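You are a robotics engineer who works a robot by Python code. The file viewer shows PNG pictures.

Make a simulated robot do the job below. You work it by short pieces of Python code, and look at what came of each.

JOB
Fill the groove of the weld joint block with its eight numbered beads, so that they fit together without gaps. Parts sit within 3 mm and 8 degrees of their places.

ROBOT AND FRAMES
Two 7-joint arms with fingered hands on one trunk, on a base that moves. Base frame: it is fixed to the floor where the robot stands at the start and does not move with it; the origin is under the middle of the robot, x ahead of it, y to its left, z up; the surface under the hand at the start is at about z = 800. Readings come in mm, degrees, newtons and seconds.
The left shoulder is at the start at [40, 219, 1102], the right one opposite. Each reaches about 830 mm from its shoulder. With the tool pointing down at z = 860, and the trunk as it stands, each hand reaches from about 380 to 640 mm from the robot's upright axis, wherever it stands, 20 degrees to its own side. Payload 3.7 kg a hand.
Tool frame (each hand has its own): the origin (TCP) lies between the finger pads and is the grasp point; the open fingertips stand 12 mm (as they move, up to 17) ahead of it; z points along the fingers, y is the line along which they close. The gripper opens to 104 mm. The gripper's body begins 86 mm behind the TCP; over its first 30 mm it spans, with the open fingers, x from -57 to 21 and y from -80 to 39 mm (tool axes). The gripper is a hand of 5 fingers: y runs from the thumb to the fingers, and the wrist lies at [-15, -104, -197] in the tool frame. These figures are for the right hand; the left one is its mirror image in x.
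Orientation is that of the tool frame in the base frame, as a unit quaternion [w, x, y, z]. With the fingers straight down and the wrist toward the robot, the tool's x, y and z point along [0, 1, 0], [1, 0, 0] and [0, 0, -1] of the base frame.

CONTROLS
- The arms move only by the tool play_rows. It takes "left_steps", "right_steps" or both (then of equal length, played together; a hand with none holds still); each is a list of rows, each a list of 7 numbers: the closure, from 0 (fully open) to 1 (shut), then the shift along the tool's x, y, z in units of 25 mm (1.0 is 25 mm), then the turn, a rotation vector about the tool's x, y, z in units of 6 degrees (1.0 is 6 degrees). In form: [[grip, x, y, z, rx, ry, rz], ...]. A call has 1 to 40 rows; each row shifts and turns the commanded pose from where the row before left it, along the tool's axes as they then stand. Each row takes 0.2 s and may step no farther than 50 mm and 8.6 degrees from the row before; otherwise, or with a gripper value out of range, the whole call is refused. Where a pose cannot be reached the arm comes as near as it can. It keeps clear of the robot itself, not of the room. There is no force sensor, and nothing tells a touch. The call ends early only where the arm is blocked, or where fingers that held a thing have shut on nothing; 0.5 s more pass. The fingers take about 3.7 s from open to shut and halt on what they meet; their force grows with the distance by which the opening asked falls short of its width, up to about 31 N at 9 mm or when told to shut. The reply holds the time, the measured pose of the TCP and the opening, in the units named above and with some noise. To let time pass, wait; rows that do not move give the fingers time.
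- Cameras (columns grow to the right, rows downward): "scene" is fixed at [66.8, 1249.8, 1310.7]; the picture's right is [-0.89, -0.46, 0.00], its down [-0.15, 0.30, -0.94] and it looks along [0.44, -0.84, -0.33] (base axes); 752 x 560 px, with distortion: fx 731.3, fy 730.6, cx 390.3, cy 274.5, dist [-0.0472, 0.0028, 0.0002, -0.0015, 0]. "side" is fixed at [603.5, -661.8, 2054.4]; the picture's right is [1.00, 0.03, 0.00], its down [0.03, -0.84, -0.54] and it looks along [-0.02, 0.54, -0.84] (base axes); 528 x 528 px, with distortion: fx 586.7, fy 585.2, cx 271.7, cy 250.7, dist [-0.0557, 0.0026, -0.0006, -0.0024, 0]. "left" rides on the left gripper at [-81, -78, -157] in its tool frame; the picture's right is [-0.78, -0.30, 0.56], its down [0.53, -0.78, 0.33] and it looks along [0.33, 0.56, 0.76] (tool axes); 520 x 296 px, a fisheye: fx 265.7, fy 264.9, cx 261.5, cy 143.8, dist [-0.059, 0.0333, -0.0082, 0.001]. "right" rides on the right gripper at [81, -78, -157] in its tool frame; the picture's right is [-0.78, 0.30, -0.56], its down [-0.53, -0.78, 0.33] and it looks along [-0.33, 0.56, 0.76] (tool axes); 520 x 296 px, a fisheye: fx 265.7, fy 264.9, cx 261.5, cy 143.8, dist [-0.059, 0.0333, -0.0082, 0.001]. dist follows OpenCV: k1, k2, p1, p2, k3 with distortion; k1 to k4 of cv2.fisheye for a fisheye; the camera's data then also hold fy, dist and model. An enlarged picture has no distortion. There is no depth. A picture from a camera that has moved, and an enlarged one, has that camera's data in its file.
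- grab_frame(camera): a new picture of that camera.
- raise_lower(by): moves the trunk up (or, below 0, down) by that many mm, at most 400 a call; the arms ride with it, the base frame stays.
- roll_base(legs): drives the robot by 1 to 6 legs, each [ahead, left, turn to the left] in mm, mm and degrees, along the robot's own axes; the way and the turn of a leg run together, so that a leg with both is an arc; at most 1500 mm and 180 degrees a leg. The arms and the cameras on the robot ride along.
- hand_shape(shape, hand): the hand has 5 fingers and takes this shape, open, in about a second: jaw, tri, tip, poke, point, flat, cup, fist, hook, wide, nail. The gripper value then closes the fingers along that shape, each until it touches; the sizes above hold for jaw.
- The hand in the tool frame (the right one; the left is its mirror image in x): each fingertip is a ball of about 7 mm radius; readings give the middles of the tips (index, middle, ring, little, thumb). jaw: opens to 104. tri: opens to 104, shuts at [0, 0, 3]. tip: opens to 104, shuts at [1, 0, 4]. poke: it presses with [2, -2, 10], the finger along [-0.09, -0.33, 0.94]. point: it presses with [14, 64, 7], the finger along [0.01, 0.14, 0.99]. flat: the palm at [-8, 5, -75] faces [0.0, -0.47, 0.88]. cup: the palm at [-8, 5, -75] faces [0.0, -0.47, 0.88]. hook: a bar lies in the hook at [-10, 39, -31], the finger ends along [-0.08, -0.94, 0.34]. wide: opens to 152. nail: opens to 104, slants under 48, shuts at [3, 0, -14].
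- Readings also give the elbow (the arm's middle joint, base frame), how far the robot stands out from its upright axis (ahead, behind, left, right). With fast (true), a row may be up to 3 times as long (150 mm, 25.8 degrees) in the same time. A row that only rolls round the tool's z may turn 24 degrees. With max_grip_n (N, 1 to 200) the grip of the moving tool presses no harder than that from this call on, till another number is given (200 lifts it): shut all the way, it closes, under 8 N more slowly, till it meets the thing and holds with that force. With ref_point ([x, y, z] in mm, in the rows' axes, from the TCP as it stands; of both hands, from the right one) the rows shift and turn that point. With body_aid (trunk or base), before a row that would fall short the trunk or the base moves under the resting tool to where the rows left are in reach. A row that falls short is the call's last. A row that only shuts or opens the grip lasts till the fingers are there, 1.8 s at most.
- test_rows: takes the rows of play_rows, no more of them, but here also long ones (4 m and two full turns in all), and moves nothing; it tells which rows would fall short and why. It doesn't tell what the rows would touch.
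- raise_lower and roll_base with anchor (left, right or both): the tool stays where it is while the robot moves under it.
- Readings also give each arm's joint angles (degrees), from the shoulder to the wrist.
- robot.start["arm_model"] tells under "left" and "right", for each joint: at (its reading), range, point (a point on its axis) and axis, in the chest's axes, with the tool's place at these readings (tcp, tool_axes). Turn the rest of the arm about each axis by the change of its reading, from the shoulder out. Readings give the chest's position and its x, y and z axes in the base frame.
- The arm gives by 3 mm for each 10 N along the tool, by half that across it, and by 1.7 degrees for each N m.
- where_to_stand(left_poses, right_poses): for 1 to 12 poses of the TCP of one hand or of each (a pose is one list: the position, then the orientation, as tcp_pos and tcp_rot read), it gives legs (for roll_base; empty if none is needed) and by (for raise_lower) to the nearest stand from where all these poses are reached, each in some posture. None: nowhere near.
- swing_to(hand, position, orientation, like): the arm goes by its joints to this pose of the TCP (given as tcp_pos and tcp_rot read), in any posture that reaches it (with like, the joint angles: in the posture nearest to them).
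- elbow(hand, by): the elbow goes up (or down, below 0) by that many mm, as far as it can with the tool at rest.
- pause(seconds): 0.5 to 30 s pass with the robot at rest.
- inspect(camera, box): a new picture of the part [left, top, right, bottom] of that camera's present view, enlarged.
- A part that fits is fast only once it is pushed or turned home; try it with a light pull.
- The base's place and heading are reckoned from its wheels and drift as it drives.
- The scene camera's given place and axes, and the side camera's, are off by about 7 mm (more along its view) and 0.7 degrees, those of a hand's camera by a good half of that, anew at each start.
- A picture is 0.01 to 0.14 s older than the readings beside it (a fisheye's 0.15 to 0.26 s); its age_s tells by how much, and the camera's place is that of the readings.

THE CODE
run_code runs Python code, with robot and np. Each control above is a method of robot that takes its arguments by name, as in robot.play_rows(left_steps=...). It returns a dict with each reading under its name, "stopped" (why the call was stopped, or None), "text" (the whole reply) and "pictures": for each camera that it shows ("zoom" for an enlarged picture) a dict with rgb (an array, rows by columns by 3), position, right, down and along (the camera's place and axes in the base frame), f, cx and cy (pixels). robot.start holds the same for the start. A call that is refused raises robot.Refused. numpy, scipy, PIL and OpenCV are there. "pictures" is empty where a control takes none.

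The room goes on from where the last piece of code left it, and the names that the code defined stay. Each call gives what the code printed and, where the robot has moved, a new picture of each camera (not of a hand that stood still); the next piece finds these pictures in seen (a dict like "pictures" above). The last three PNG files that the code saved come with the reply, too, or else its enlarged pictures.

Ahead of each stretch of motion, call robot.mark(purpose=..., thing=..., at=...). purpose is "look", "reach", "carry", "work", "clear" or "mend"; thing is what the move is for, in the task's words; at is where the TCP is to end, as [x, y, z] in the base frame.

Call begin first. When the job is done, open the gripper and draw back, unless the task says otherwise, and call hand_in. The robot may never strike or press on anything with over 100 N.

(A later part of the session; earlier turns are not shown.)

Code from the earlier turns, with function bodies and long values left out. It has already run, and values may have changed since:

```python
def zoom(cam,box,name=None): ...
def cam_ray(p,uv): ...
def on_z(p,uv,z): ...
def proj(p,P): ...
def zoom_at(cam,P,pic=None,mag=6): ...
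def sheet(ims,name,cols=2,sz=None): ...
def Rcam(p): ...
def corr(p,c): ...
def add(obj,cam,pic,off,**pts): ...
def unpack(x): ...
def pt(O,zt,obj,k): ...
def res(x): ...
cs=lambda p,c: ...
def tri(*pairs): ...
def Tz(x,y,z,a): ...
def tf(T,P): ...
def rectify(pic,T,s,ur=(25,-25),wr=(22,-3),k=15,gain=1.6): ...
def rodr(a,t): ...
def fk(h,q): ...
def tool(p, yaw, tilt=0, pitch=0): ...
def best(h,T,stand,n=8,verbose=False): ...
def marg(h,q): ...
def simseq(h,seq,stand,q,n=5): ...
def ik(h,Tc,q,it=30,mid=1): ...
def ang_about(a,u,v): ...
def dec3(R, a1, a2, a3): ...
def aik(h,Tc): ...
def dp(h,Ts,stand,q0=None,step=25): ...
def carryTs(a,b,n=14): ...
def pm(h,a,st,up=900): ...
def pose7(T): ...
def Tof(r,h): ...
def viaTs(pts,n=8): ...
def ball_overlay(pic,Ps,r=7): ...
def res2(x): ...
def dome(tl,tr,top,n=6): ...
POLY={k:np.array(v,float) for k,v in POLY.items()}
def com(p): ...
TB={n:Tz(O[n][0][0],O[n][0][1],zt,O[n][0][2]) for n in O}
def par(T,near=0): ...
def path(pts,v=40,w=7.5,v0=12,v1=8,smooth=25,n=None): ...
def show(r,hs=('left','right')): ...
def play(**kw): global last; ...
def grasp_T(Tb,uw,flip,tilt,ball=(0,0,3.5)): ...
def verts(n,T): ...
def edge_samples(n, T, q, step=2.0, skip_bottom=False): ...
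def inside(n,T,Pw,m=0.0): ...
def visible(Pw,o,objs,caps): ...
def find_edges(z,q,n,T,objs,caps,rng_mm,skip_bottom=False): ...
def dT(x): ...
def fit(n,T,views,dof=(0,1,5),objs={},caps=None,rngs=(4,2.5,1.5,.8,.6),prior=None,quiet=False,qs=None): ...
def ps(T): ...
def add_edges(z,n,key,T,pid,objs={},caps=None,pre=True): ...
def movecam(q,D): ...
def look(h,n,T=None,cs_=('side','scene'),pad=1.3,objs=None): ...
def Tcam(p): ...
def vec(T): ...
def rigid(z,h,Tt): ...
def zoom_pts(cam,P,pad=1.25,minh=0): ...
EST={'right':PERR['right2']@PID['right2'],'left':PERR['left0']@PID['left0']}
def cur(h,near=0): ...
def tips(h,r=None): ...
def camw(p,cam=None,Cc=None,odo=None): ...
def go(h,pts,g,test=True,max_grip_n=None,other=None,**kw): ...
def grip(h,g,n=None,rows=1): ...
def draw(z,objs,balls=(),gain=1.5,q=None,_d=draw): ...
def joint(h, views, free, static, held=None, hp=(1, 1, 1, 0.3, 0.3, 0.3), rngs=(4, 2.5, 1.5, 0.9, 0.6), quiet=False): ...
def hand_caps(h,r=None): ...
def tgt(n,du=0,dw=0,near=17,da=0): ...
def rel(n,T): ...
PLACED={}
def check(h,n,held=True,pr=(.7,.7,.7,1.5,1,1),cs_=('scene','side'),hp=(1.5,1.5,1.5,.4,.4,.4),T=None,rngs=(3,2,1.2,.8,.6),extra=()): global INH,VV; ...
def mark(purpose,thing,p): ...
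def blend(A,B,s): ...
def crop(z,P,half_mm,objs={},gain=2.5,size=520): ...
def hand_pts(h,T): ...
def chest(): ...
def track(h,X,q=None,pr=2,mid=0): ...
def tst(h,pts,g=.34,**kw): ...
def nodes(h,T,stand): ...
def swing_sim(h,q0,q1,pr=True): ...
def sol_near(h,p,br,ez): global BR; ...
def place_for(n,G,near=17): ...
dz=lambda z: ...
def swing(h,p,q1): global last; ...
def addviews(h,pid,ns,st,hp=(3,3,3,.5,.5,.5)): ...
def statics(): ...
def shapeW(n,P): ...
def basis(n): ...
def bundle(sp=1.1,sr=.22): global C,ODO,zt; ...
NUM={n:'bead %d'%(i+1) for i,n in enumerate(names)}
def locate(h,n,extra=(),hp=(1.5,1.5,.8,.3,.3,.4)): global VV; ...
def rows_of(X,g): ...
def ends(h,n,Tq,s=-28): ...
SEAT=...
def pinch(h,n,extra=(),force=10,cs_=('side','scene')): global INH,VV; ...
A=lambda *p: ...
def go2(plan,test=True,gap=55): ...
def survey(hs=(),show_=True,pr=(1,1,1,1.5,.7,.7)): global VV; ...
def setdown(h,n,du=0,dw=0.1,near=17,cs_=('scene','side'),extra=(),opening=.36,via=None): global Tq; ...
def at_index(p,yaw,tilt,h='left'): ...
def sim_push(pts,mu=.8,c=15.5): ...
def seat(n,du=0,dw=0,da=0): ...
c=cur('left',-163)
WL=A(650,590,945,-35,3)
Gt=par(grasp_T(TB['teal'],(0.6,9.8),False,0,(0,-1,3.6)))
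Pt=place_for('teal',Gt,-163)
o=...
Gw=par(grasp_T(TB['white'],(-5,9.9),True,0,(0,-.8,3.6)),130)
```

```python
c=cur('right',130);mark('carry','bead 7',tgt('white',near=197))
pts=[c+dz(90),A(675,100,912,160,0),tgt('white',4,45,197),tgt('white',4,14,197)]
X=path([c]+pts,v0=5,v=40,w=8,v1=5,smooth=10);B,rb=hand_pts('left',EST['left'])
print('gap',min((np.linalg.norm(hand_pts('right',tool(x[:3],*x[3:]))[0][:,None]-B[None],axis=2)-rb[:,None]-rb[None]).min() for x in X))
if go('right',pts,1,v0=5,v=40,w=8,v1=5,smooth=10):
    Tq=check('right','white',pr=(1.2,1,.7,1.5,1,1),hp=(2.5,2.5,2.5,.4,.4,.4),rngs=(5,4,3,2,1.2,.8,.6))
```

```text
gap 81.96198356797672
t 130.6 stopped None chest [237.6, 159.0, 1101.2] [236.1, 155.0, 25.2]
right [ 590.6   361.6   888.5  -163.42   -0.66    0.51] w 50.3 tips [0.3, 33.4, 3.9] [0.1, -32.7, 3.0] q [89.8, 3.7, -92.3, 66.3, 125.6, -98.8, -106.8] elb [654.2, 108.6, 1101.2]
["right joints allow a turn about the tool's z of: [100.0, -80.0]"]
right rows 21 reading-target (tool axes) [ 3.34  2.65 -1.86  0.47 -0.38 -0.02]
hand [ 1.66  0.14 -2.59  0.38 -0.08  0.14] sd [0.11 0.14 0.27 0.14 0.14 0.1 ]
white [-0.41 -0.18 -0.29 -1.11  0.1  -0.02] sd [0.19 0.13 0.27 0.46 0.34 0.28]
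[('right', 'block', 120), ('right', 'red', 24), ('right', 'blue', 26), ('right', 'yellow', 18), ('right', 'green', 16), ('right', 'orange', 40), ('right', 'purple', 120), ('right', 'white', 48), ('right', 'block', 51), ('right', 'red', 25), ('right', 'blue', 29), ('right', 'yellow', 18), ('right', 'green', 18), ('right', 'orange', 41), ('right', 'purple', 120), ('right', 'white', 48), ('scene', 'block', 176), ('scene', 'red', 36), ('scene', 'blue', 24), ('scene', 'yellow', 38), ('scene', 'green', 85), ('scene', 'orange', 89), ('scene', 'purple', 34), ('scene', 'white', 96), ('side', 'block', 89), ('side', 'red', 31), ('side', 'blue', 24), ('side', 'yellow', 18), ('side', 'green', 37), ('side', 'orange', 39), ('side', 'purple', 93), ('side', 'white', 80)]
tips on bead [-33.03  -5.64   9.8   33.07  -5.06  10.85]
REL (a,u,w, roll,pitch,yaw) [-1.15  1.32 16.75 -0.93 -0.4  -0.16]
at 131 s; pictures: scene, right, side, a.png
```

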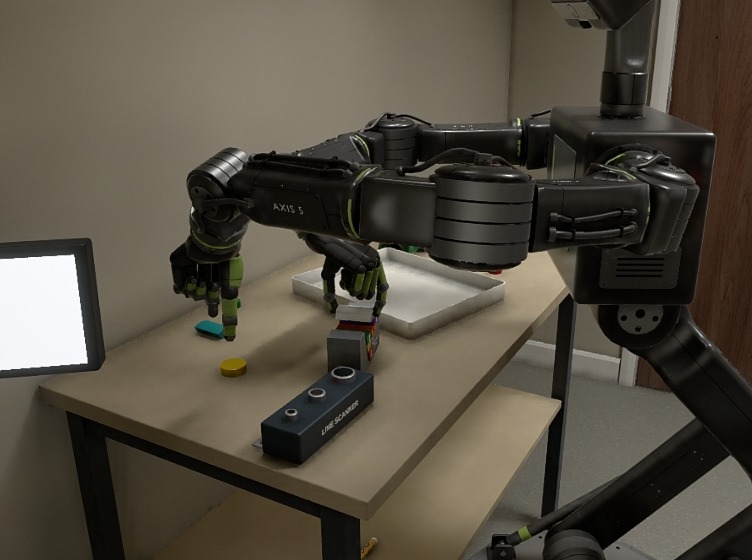

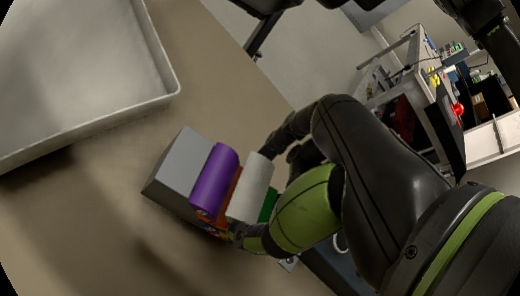

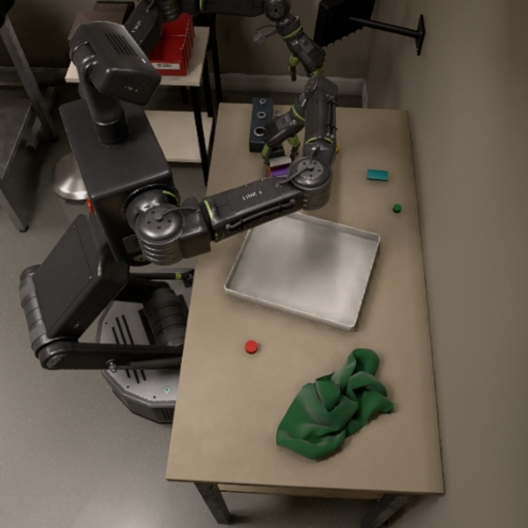

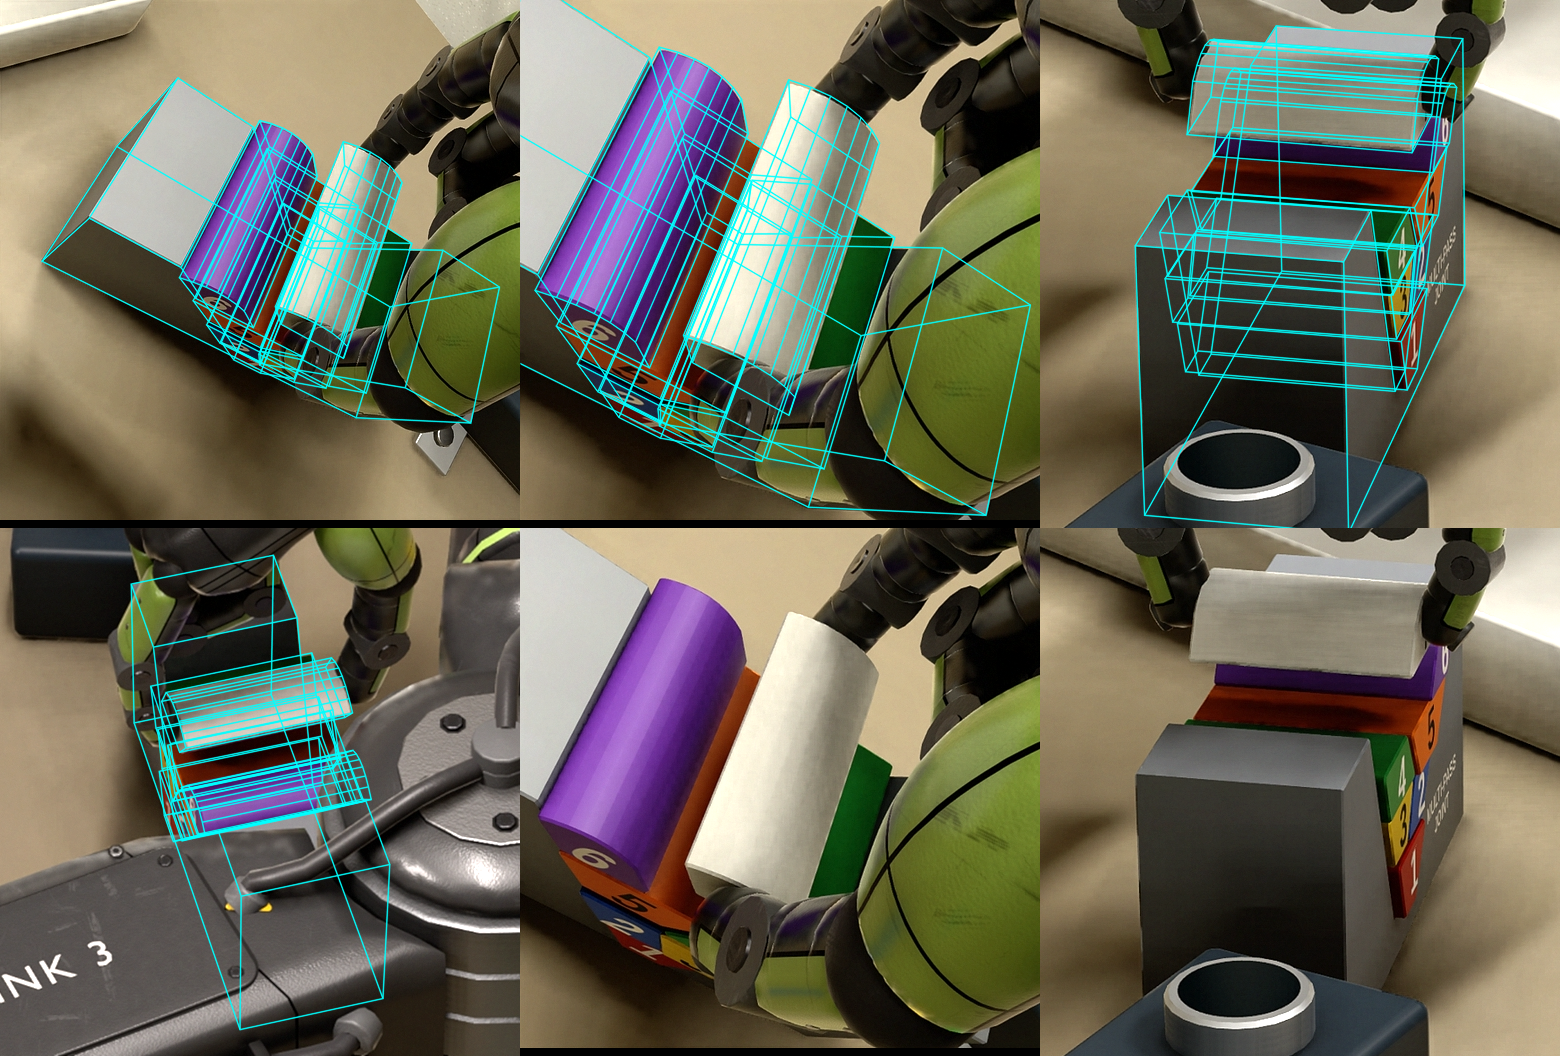

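```python
print(cur('right',197), EST['right'])
print(PLACED)
print(SEAT)
```

```text
[584.43 362.55 889.64 197.1   -0.48   0.52] [[  0.29  -0.96   0.01 584.43]
 [ -0.96  -0.29   0.01 362.55]
 [ -0.01  -0.01  -1.   889.64]
 [  0.     0.     0.     1.  ]]
{'red': array([[  0.96,  -0.29,   0.  , 581.23],
       [  0.29,   0.96,   0.  , 376.66],
       [  0.  ,   0.  ,   1.  , 813.18],
       [  0.  ,   0.  ,   0.  ,   1.  ]]), 'blue': array([[  0.96,  -0.29,   0.  , 585.28],
       [  0.29,   0.96,   0.  , 365.74],
       [  0.  ,   0.  ,   1.  , 829.98],
       [  0.  ,   0.  ,   0.  ,   1.  ]]), 'yellow': array([[ -0.96,   0.29,   0.01, 580.87],
       [ -0.29,  -0.96,  -0.02, 381.61],
       [  0.01,  -0.02,   1.  , 829.68],
       [  0.  ,   0.  ,   0.  ,   1.  ]]), 'green': array([[  0.96,  -0.29,  -0.  , 580.37],
       [  0.29,   0.96,  -0.01, 381.09],
       [  0.  ,   0.01,   1.  , 844.51],
       [  0.  ,   0.  ,   0.  ,   1.  ]]), 'orange': array([[  0.96,  -0.29,   0.01, 586.82],
       [  0.29,   0.96,  -0.02, 356.22],
       [ -0.  ,   0.02,   1.  , 844.17],
       [  0.  ,   0.  ,   0.  ,   1.  ]]), 'purple': array([[ -0.96,   0.29,   0.01, 589.38],
       [ -0.29,  -0.96,  -0.03, 345.67],
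       [ -0.  ,  -0.03,   1.  , 859.29],
       [  0.  ,   0.  ,   0.  ,   1.  ]])}
{'red': (10.85, 11.9, 0), 'blue': (-1.1, 28.8, 0), 'yellow': (15.95, 28.8, 180), 'green': (15.5, 43.4, 0), 'orange': (-10.9, 43.2, 0), 'purple': (-21.95, 57.8, 180), 'white': (0.1, 57.8, 0), 'teal': (23.95, 57.8, 180)}
at 131 s; pictures: none, as the robot has not moved
```

```python
print(POLY['white'],POLY['teal'],POLY['purple'])
print(tgt('white',0.2,0,197))
setdown('right','white',du=0.2,dw=0,near=197)
```

```text
[[ 12.14   0.  ]
 [-10.94   0.  ]
 [-19.52  11.38]
 [-15.35  13.8 ]
 [-11.18  15.26]
 [ -7.01  15.74]
 [ -2.84  15.26]
 [  1.33  13.8 ]
 [  5.5   11.38]] [[ 11.11   0.  ]
 [-11.21   0.  ]
 [-15.91  11.45]
 [-10.31  13.86]
 [ -4.72  15.3 ]
 [  0.87  15.79]
 [  6.46  15.3 ]
 [ 12.05  13.86]
 [ 17.64  11.45]] [[  9.68   0.  ]
 [-10.48   0.  ]
 [ -1.97  11.48]
 [  1.56  13.79]
 [  5.08  15.17]
 [  8.61  15.64]
 [ 12.14  15.17]
 [ 15.66  13.79]
 [ 19.19  11.48]]
[585.93 361.72 872.87 197.25  -1.42   0.13]
t 131.8 stopped None chest [237.5, 159.0, 1101.2] [236.1, 155.0, 25.2]
right [ 592.2   362.1   872.1  -163.42   -1.31    0.03] w 50.3 tips [0.3, 33.4, 3.9] [0.1, -32.7, 3.0] q [87.8, 4.0, -92.4, 66.0, 124.3, -97.7, -108.4] elb [654.6, 107.4, 1088.3]
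["right joints allow a turn about the tool's z of: [100.0, -80.0]"]
right rows 4 reading-target (tool axes) [-0.4   1.36  0.83 -0.12  0.09  0.  ]
hand [ 0.33  0.27  0.04  0.   -0.08  0.24] sd [0.1  0.15 0.3  0.16 0.14 0.12]
white [0.27 0.3  0.35 0.25 0.11 0.16] sd [0.19 0.13 0.31 0.52 0.33 0.27]
[('right', 'block', 126), ('right', 'red', 23), ('right', 'blue', 23), ('right', 'green', 16), ('right', 'orange', 30), ('right', 'purple', 70), ('right', 'white', 48), ('right', 'block', 42), ('right', 'red', 21), ('right', 'blue', 24), ('right', 'green', 12), ('right', 'orange', 30), ('right', 'purple', 70), ('right', 'white', 48), ('scene', 'block', 180), ('scene', 'red', 39), ('scene', 'blue', 24), ('scene', 'yellow', 38), ('scene', 'green', 51), ('scene', 'orange', 30), ('scene', 'purple', 33), ('scene', 'white', 94), ('side', 'block', 88), ('side', 'red', 26), ('side', 'blue', 35), ('side', 'yellow', 9), ('side', 'green', 27), ('side', 'orange', 26), ('side', 'purple', 102), ('side', 'white', 37)]
tips on bead [-33.3   -5.83   9.39  32.79  -5.43  10.57]
REL (a,u,w, roll,pitch,yaw) [ 0.01  0.17  0.31  0.33  0.12 -0.09]
t 133.1 stopped None chest [237.6, 159.0, 1101.2] [236.1, 155.0, 25.1]
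right [ 592.2   362.1   872.1  -163.42   -1.31    0.03] w 67.7 tips [-0.6, 39.9, 4.2] [0.0, -41.8, 2.9] q [87.8, 4.1, -92.4, 66.0, 124.3, -97.6, -108.3] elb [656.1, 108.4, 1089.0]
["right joints allow a turn about the tool's z of: [100.0, -80.0]"]
hand [ 0.14  0.06 -0.05  0.12 -0.11  0.12] sd [0.11 0.15 0.35 0.17 0.15 0.13]
white [ 0.31  0.36 -0.13  0.79  0.   -0.08] sd [0.11 0.09 0.09 0.52 0.27 0.26]
[('right', 'block', 119), ('right', 'red', 20), ('right', 'blue', 25), ('right', 'green', 16), ('right', 'orange', 37), ('right', 'purple', 70), ('right', 'white', 56), ('right', 'block', 35), ('right', 'red', 18), ('right', 'blue', 27), ('right', 'green', 12), ('right', 'orange', 39), ('right', 'purple', 70), ('right', 'white', 57), ('scene', 'block', 174), ('scene', 'red', 39), ('scene', 'blue', 24), ('scene', 'yellow', 38), ('scene', 'green', 52), ('scene', 'orange', 37), ('scene', 'purple', 51), ('scene', 'white', 101), ('side', 'block', 91), ('side', 'red', 27), ('side', 'blue', 35), ('side', 'yellow', 11), ('side', 'green', 17), ('side', 'orange', 42), ('side', 'purple', 101), ('side', 'white', 60)]
REL (a,u,w, roll,pitch,yaw) [ 0.32  0.53  0.18  1.12  0.12 -0.16]
at 133 s; pictures: scene, right, side, a.png, b.png
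```

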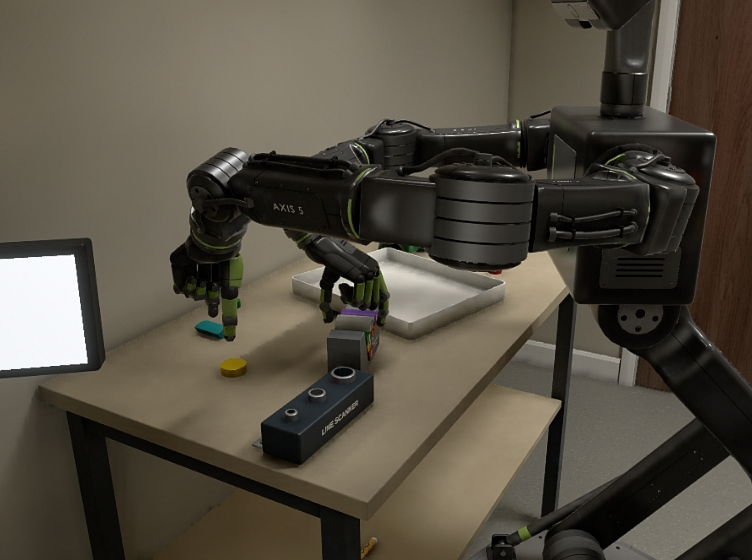

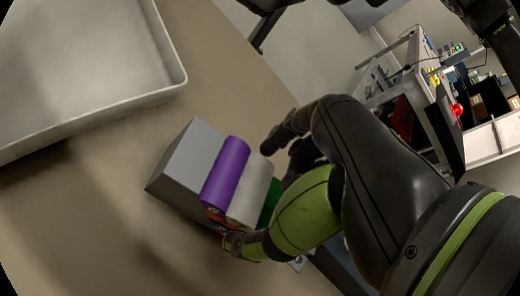

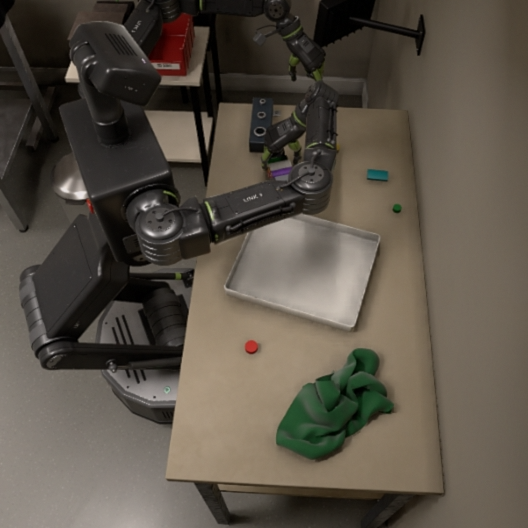

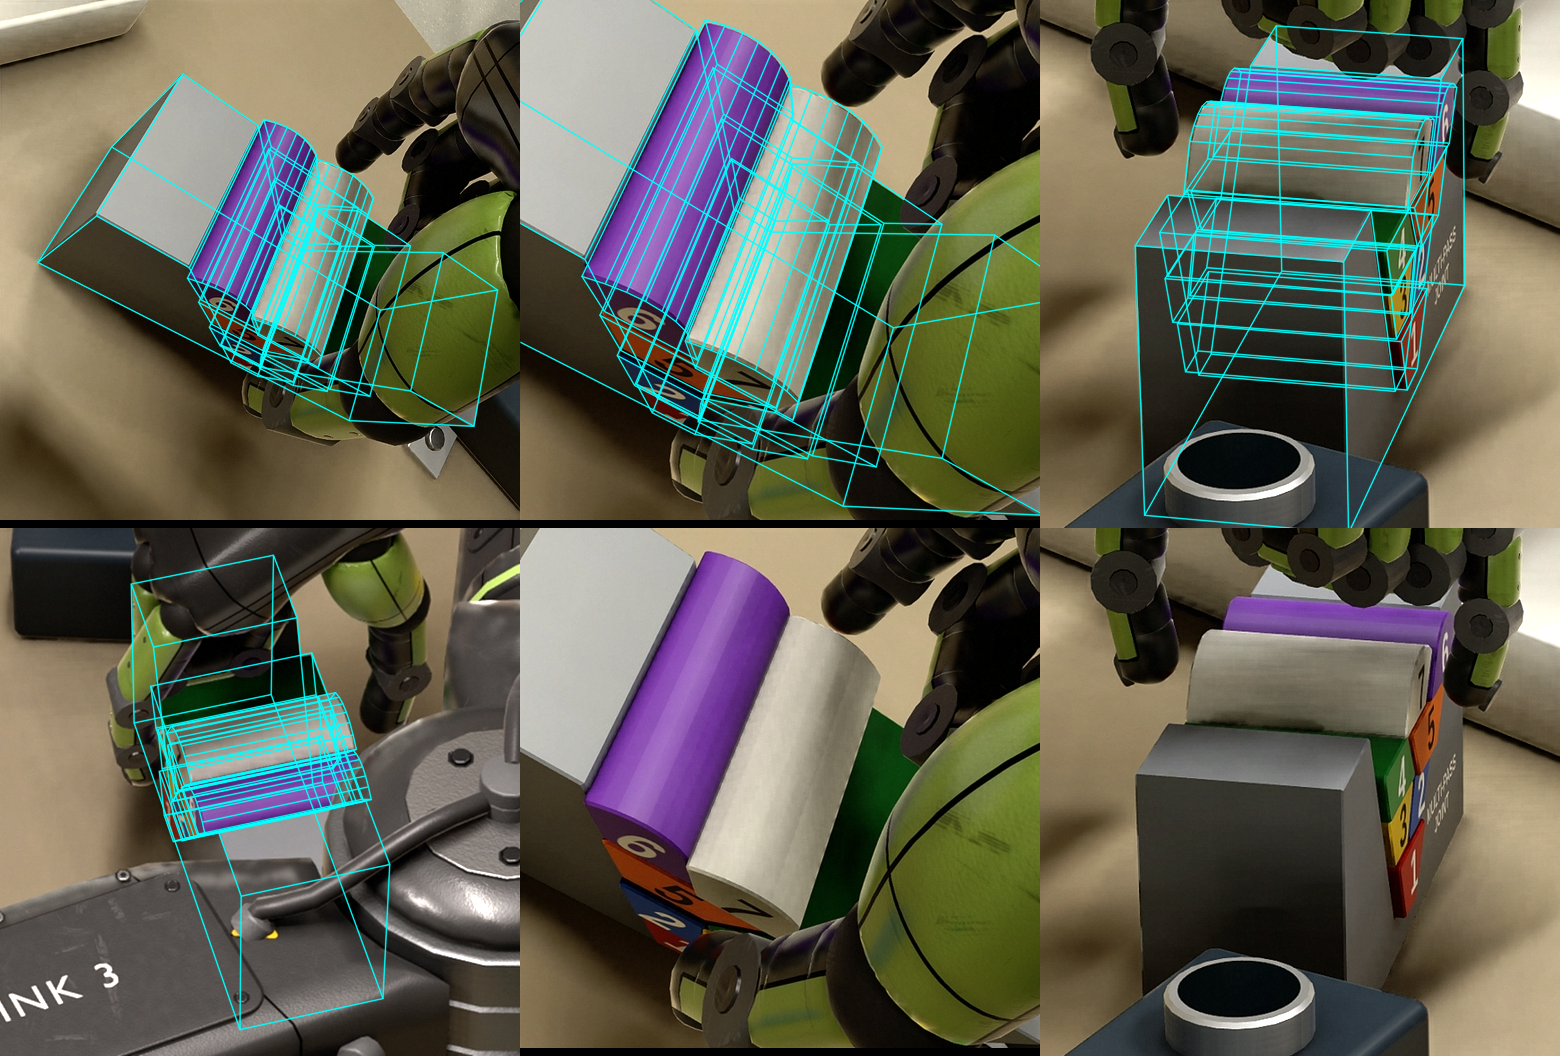

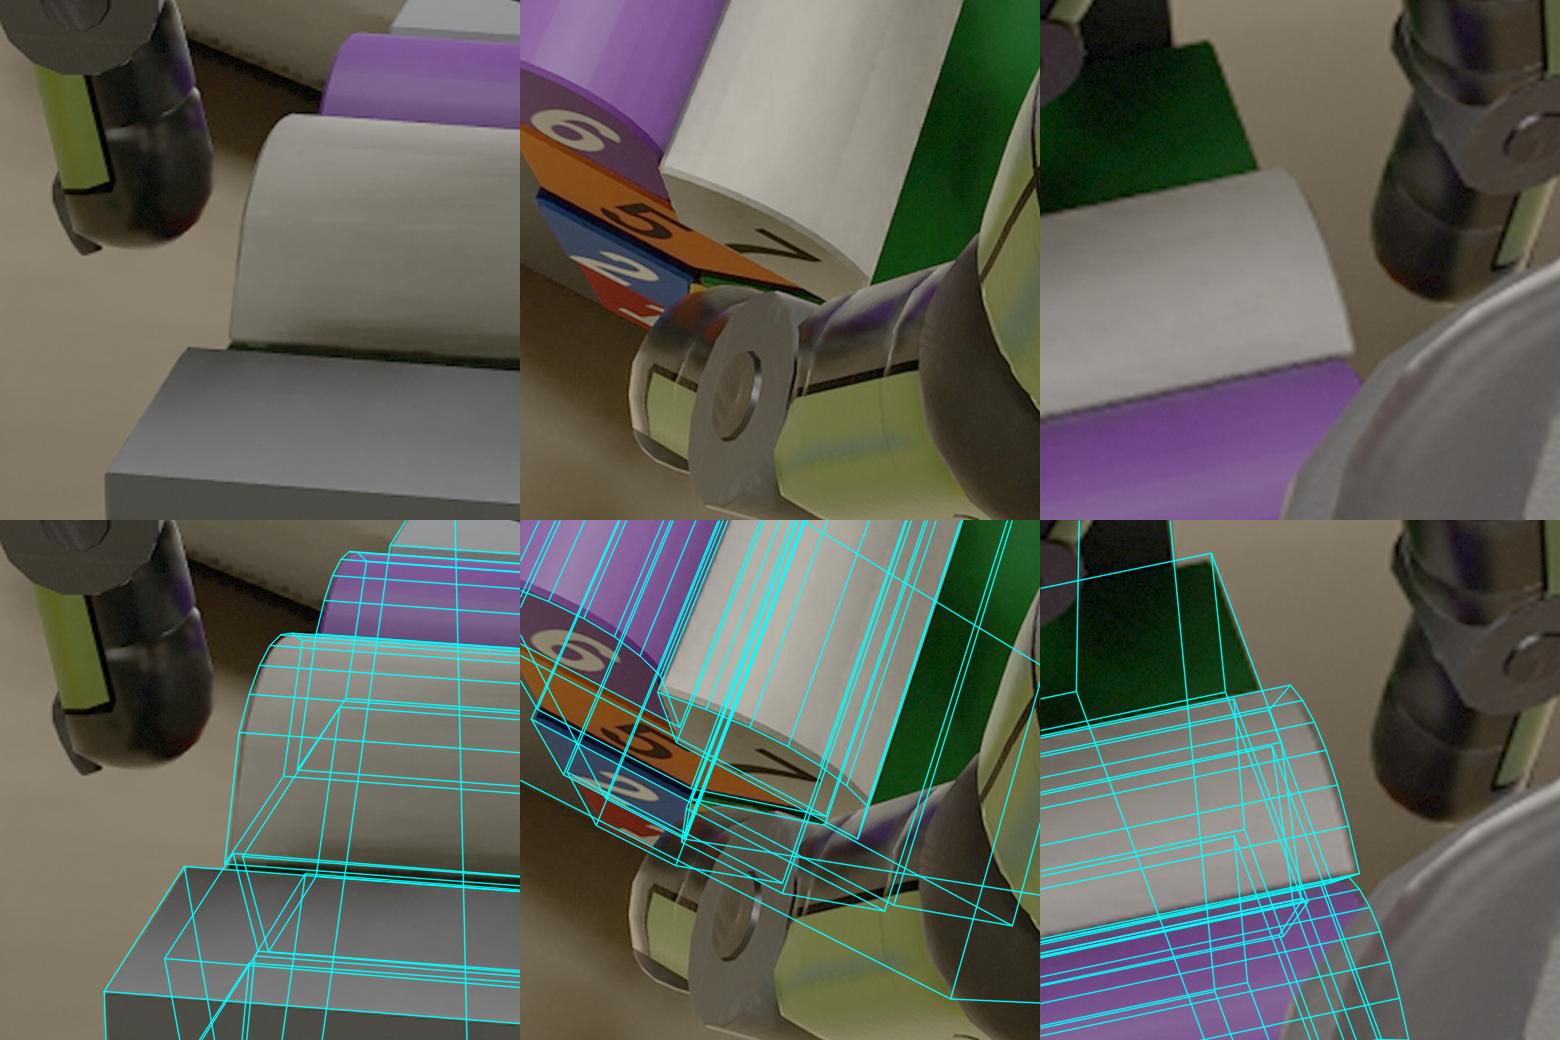

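```python
cR=cur('right',197);cL=cur('left',-35);print(cR,cL,Gt)
pR=[cR+dz(50),A(630,240,945,175),A(675,100,940,150),A(660,40,940,135)]
print(tst('right',pR))
pL=[Gt+dz(90),Gt+dz(28)]
print(tst('left',pL))
```

```text
[585.76 361.18 872.87 196.89  -1.61   0.24] [650.07 590.07 944.94 -35.09   2.98   0.12] [852.39 385.08 814.68  -5.27   0.     0.  ]
(14, 'every row is in reach')
(12, 'left hand would fall short: row 7, 8, 9, 10, 11, 12 (row 7: the arm would meet the other arm; short by 6.0 mm and 1.0 degrees; the last pose is in reach with the trunk moved by -100.0 mm; with body_aid the robot looks for a place from which the rows are in reach)')
at 133 s; pictures: scene, side
```

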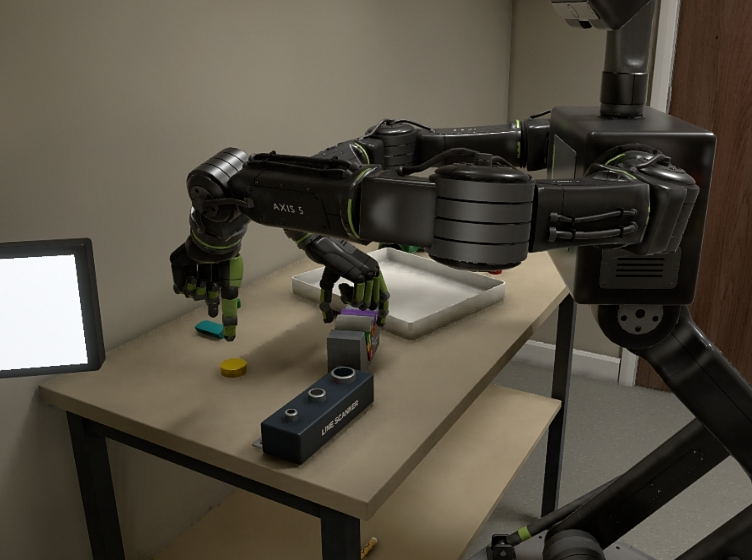

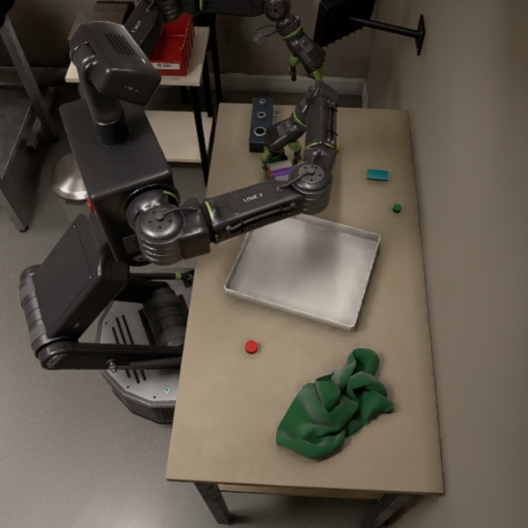

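```python
pR=[cR+dz(55),A(622,230,940,172),A(655,40,940,135)]
mark('clear','bead 7',pR[-1])
r=go('right',pR,.36,v=40,w=8,v0=6,v1=6,smooth=10)
o=survey()
```

```text
t 137.3 stopped None chest [237.0, 156.9, 1101.1] [236.1, 155.0, 25.1]
right [664.1   40.8  939.7  135.18   0.53  -0.22] w 67.7 tips [-0.6, 39.9, 4.2] [0.0, -41.8, 2.9] q [94.5, 76.6, -88.3, 109.8, 129.3, -86.6, -75.9] elb [578.9, -261.8, 1111.9]
["right joints allow a turn about the tool's z of: [90.0, -130.0]"]
right rows 14 reading-target (tool axes) [-4.57 -2.77  0.45 -0.24  0.54 -0.85]
bead 1 [ 0.28 -0.07  0.32 -0.11  0.19  0.17]
bead 2 [ 0.96  0.6  -0.46  0.28 -0.01  0.15]
bead 3 [ 1.46 -0.1  -0.51  0.9   0.25 -0.07]
bead 4 [ 0.81 -0.06 -0.41  0.44 -0.17 -0.07]
bead 5 [-0.25  0.36 -0.45  0.91 -0.01  0.19]
bead 6 [-0.97  0.54 -0.01  2.06 -0.05  0.11]
bead 7 [ 0.36  0.85 -0.12 -1.16  0.04  0.01]
at 137 s; pictures: scene, right, side, b.png
```

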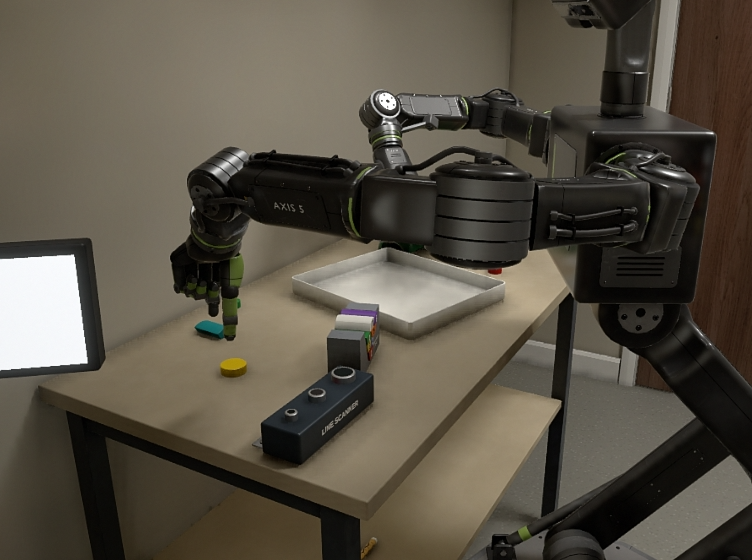

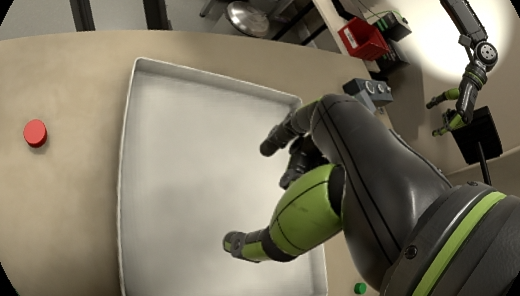

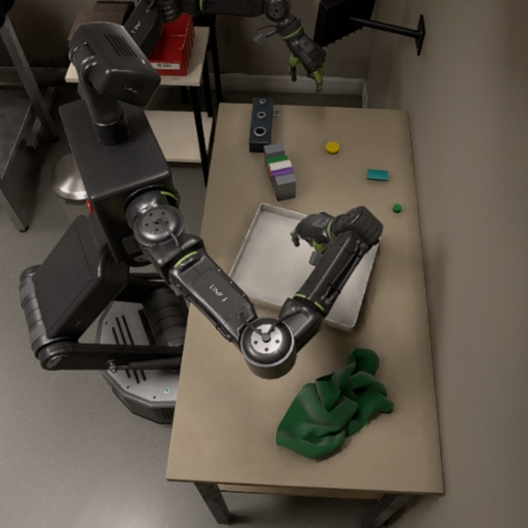

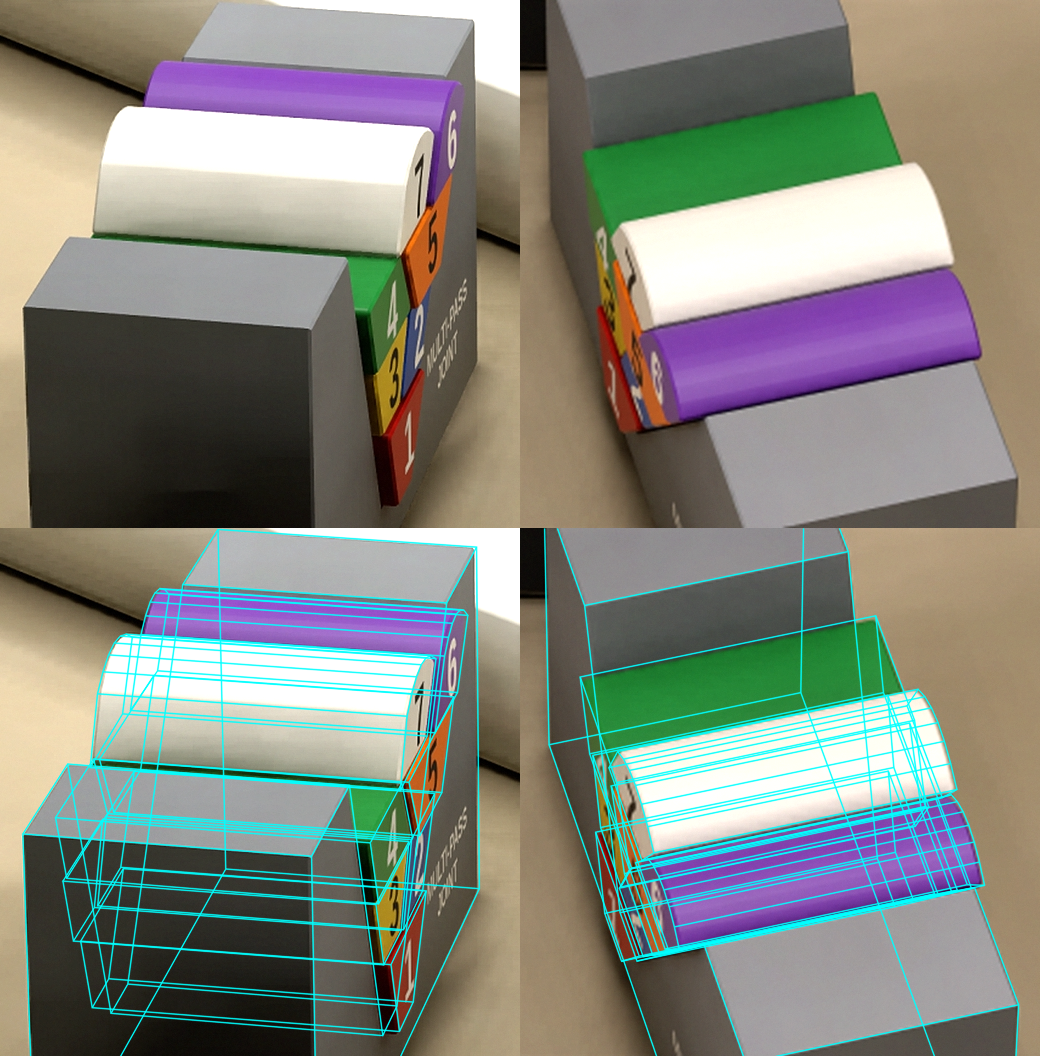

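```python
PLACED['white']=o['white']
P=verts('teal',TB['teal'])
Z=[zoom_pts(c,P,1.8) for c in('scene','side')]
sheet([draw(z,{'teal':TB['teal']},gain=1.6)[:528,(z['rgb'].shape[1]-520)//2:][:,:520] for z in Z]+[draw(z,{},gain=1.6)[:528,(z['rgb'].shape[1]-520)//2:][:,:520] for z in Z],'a.png',cols=2)
pL=[Gt+dz(85),Gt+dz(28)]
print(tst('left',pL,v=40,w=8,v0=7,v1=5,smooth=12))
```

```text
(13, 'every row is in reach')
at 137 s; pictures: scene, side, a.png
```

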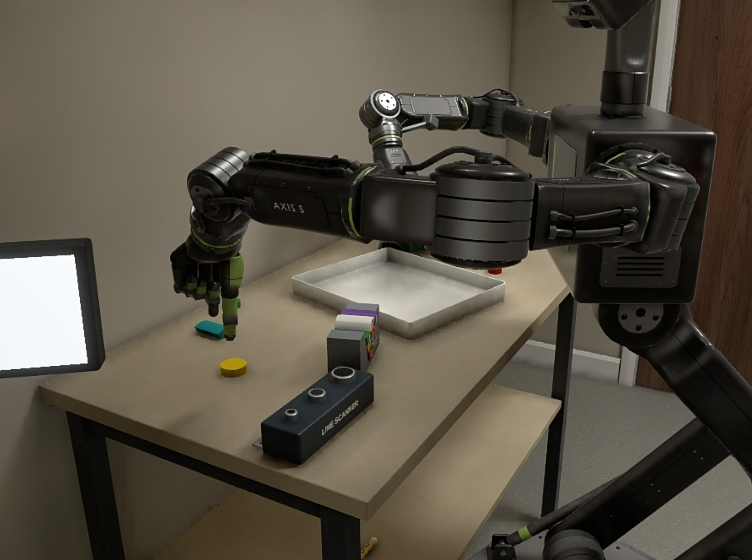

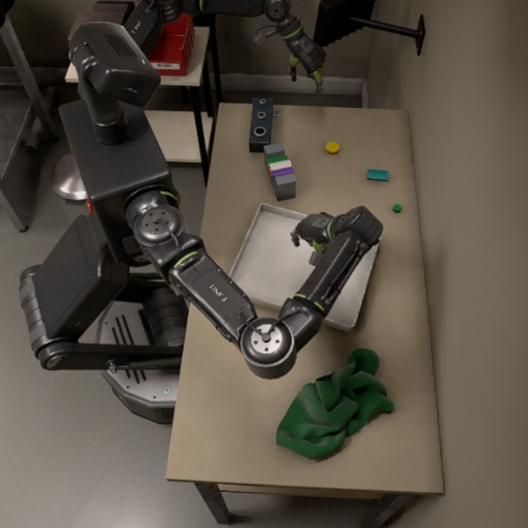

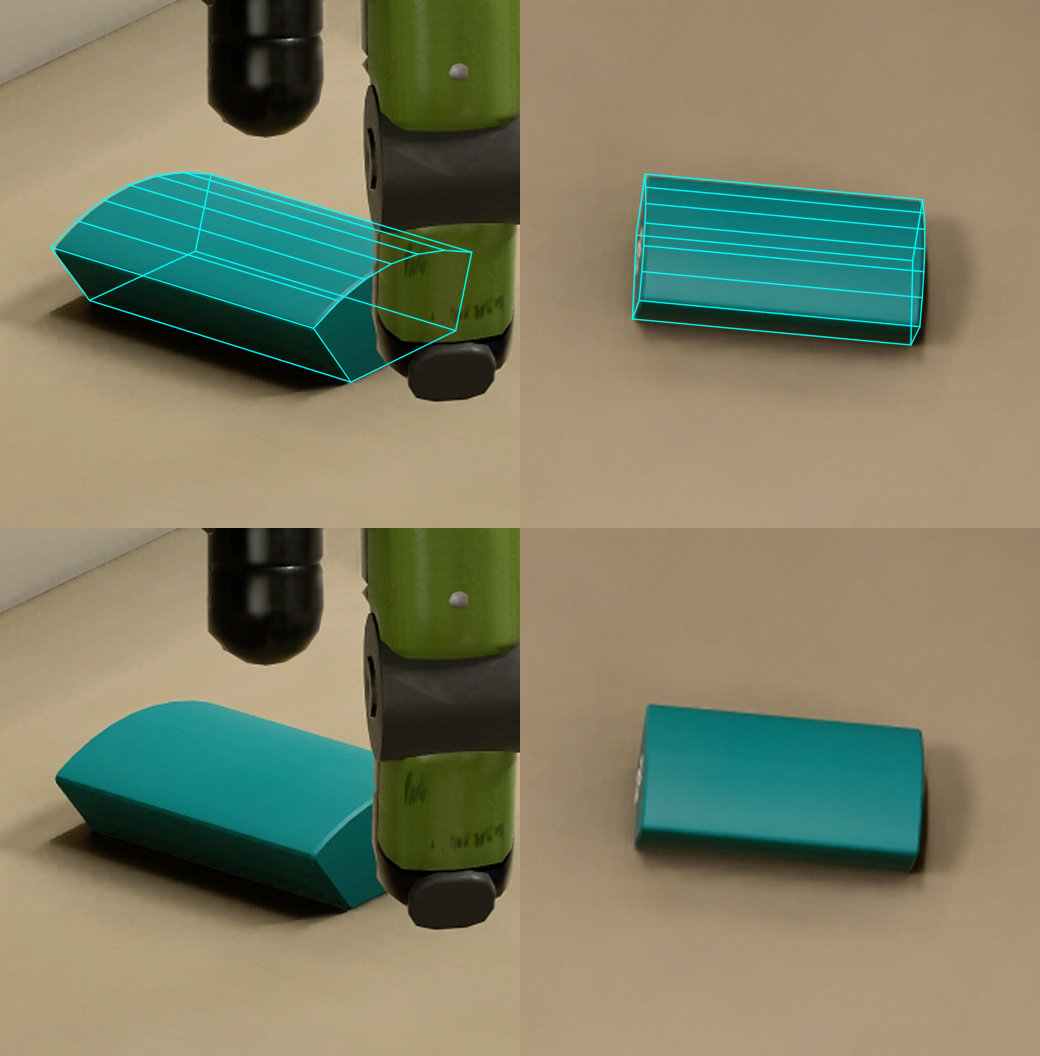

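```python
mark('reach',NUM['teal'],Gt)
r=go('left',pL,.36,v=40,w=8,v0=7,v1=5,smooth=12)
b=locate('left','teal',hp=(2.5,2.5,2,.4,.4,.4))
print(cur('left',-5))
```

```text
t 140.6 stopped None chest [238.8, 155.2, 1102.1] [236.1, 155.0, 25.1]
left [859.8  381.2  841.5   -6.32   0.15   0.17] w 66.7 tips [0.6, 41.1, 3.9] [0.3, -41.5, 3.2] q [89.4, -1.4, -105.7, 43.6, 90.0, -43.1, 18.0] elb [474.9, 480.2, 1094.5]
["left joints allow a turn about the tool's z of: [20.0, -50.0]"]
left rows 13 reading-target (tool axes) [-1.16 -0.43  1.34  0.19  0.16  0.39]
hand [-1.28 -1.82  0.06  0.13  0.    0.25] sd [0.3  0.37 0.71 0.36 0.36 0.25]
[('left', 'teal', 103)]
tips on bead [ 40.16  -0.62  36.98 -42.44  -0.41  37.93]
[850.32 383.7  842.29  -5.61   0.04   0.18]
at 141 s; pictures: scene, left, side, a.png
```

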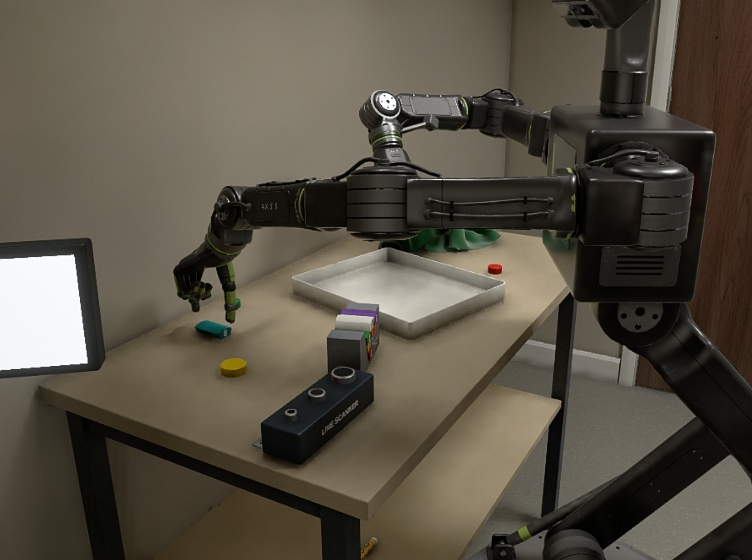

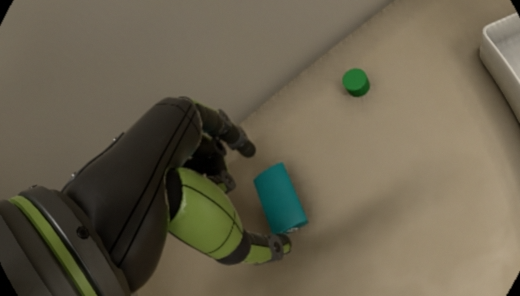

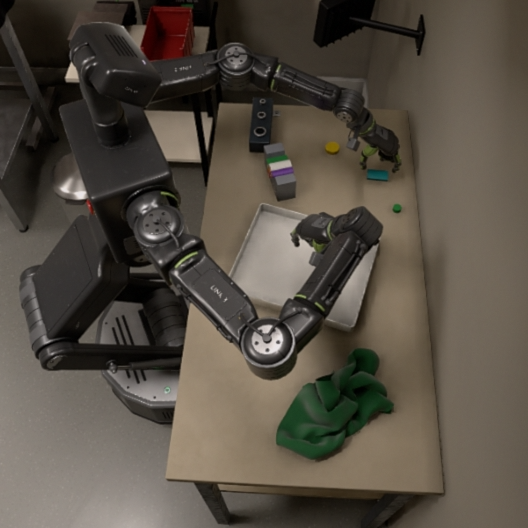

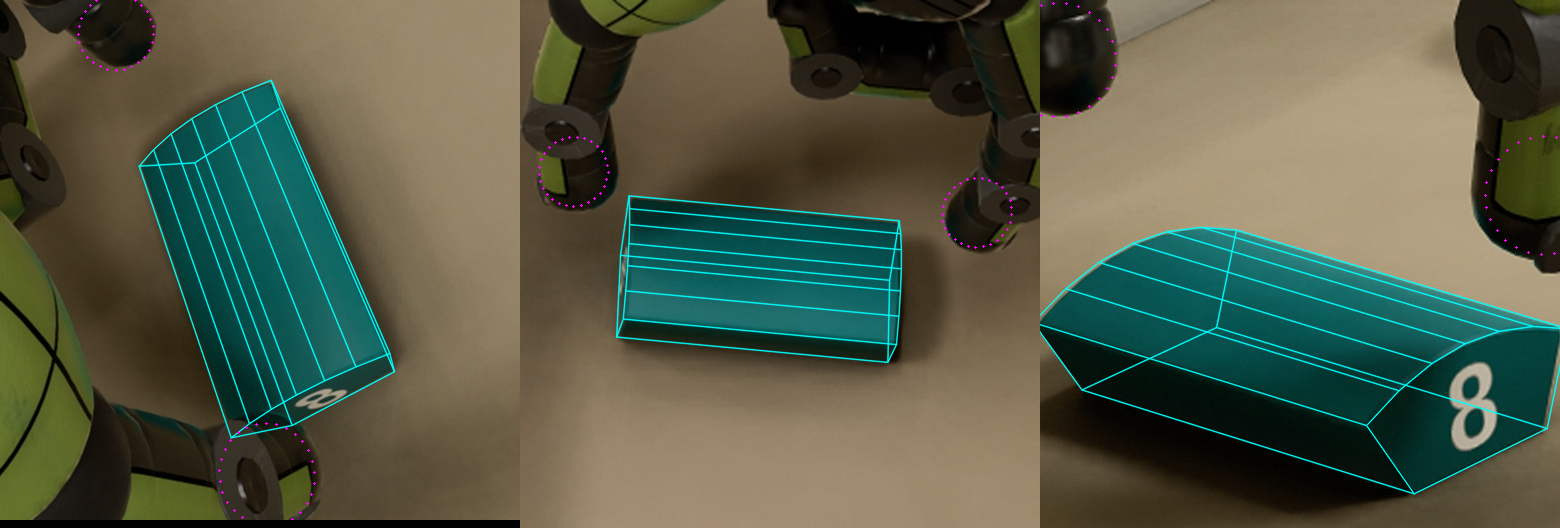

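```python
INH=np.linalg.inv(tool(Gt[:3],*Gt[3:]))@TB['teal']
pc=[Gt,Gt+dz(90),tgt('teal',0,45,-163),tgt('teal',0,0,-163)]
print(pc)
t=tst('left',pc,v=40,w=8);print(t)
if 'every row' in t[1]:
    r=go('left',[Gt+dz(17),Gt],.36,v=10,v0=8,v1=4,smooth=2)
    b=locate('left','teal')
```

```text
[array([852.39, 385.08, 814.68,  -5.27,   0.  ,   0.  ]), array([852.39, 385.08, 904.68,  -5.27,   0.  ,   0.  ]), array([ 576.41,  388.39,  917.48, -163.1 ,    0.  ,    0.  ]), array([ 576.41,  388.39,  872.48, -163.1 ,    0.  ,    0.  ])]
(26, 'every row is in reach')
t 142.0 stopped None chest [238.5, 155.5, 1099.8] [236.1, 155.0, 25.2]
left [861.9  382.5  812.7   -5.84   0.22   0.42] w 66.7 tips [0.6, 41.1, 3.9] [0.3, -41.5, 3.2] q [83.7, -2.3, -98.8, 40.1, 82.3, -43.9, 16.5] elb [478.0, 474.7, 1067.0]
["left joints allow a turn about the tool's z of: [20.0, -50.0]"]
left rows 4 reading-target (tool axes) [ 0.35  1.52  2.14  0.44  0.23 -0.1 ]
hand [-0.13 -0.27  0.21  0.04 -0.    0.01] sd [0.4  0.37 0.6  0.29 0.3  0.35]
[('left', 'teal', 51)]
tips on bead [ 41.83   1.06   9.26 -40.77   0.77  10.02]
at 142 s; pictures: scene, left, side, a.png
```

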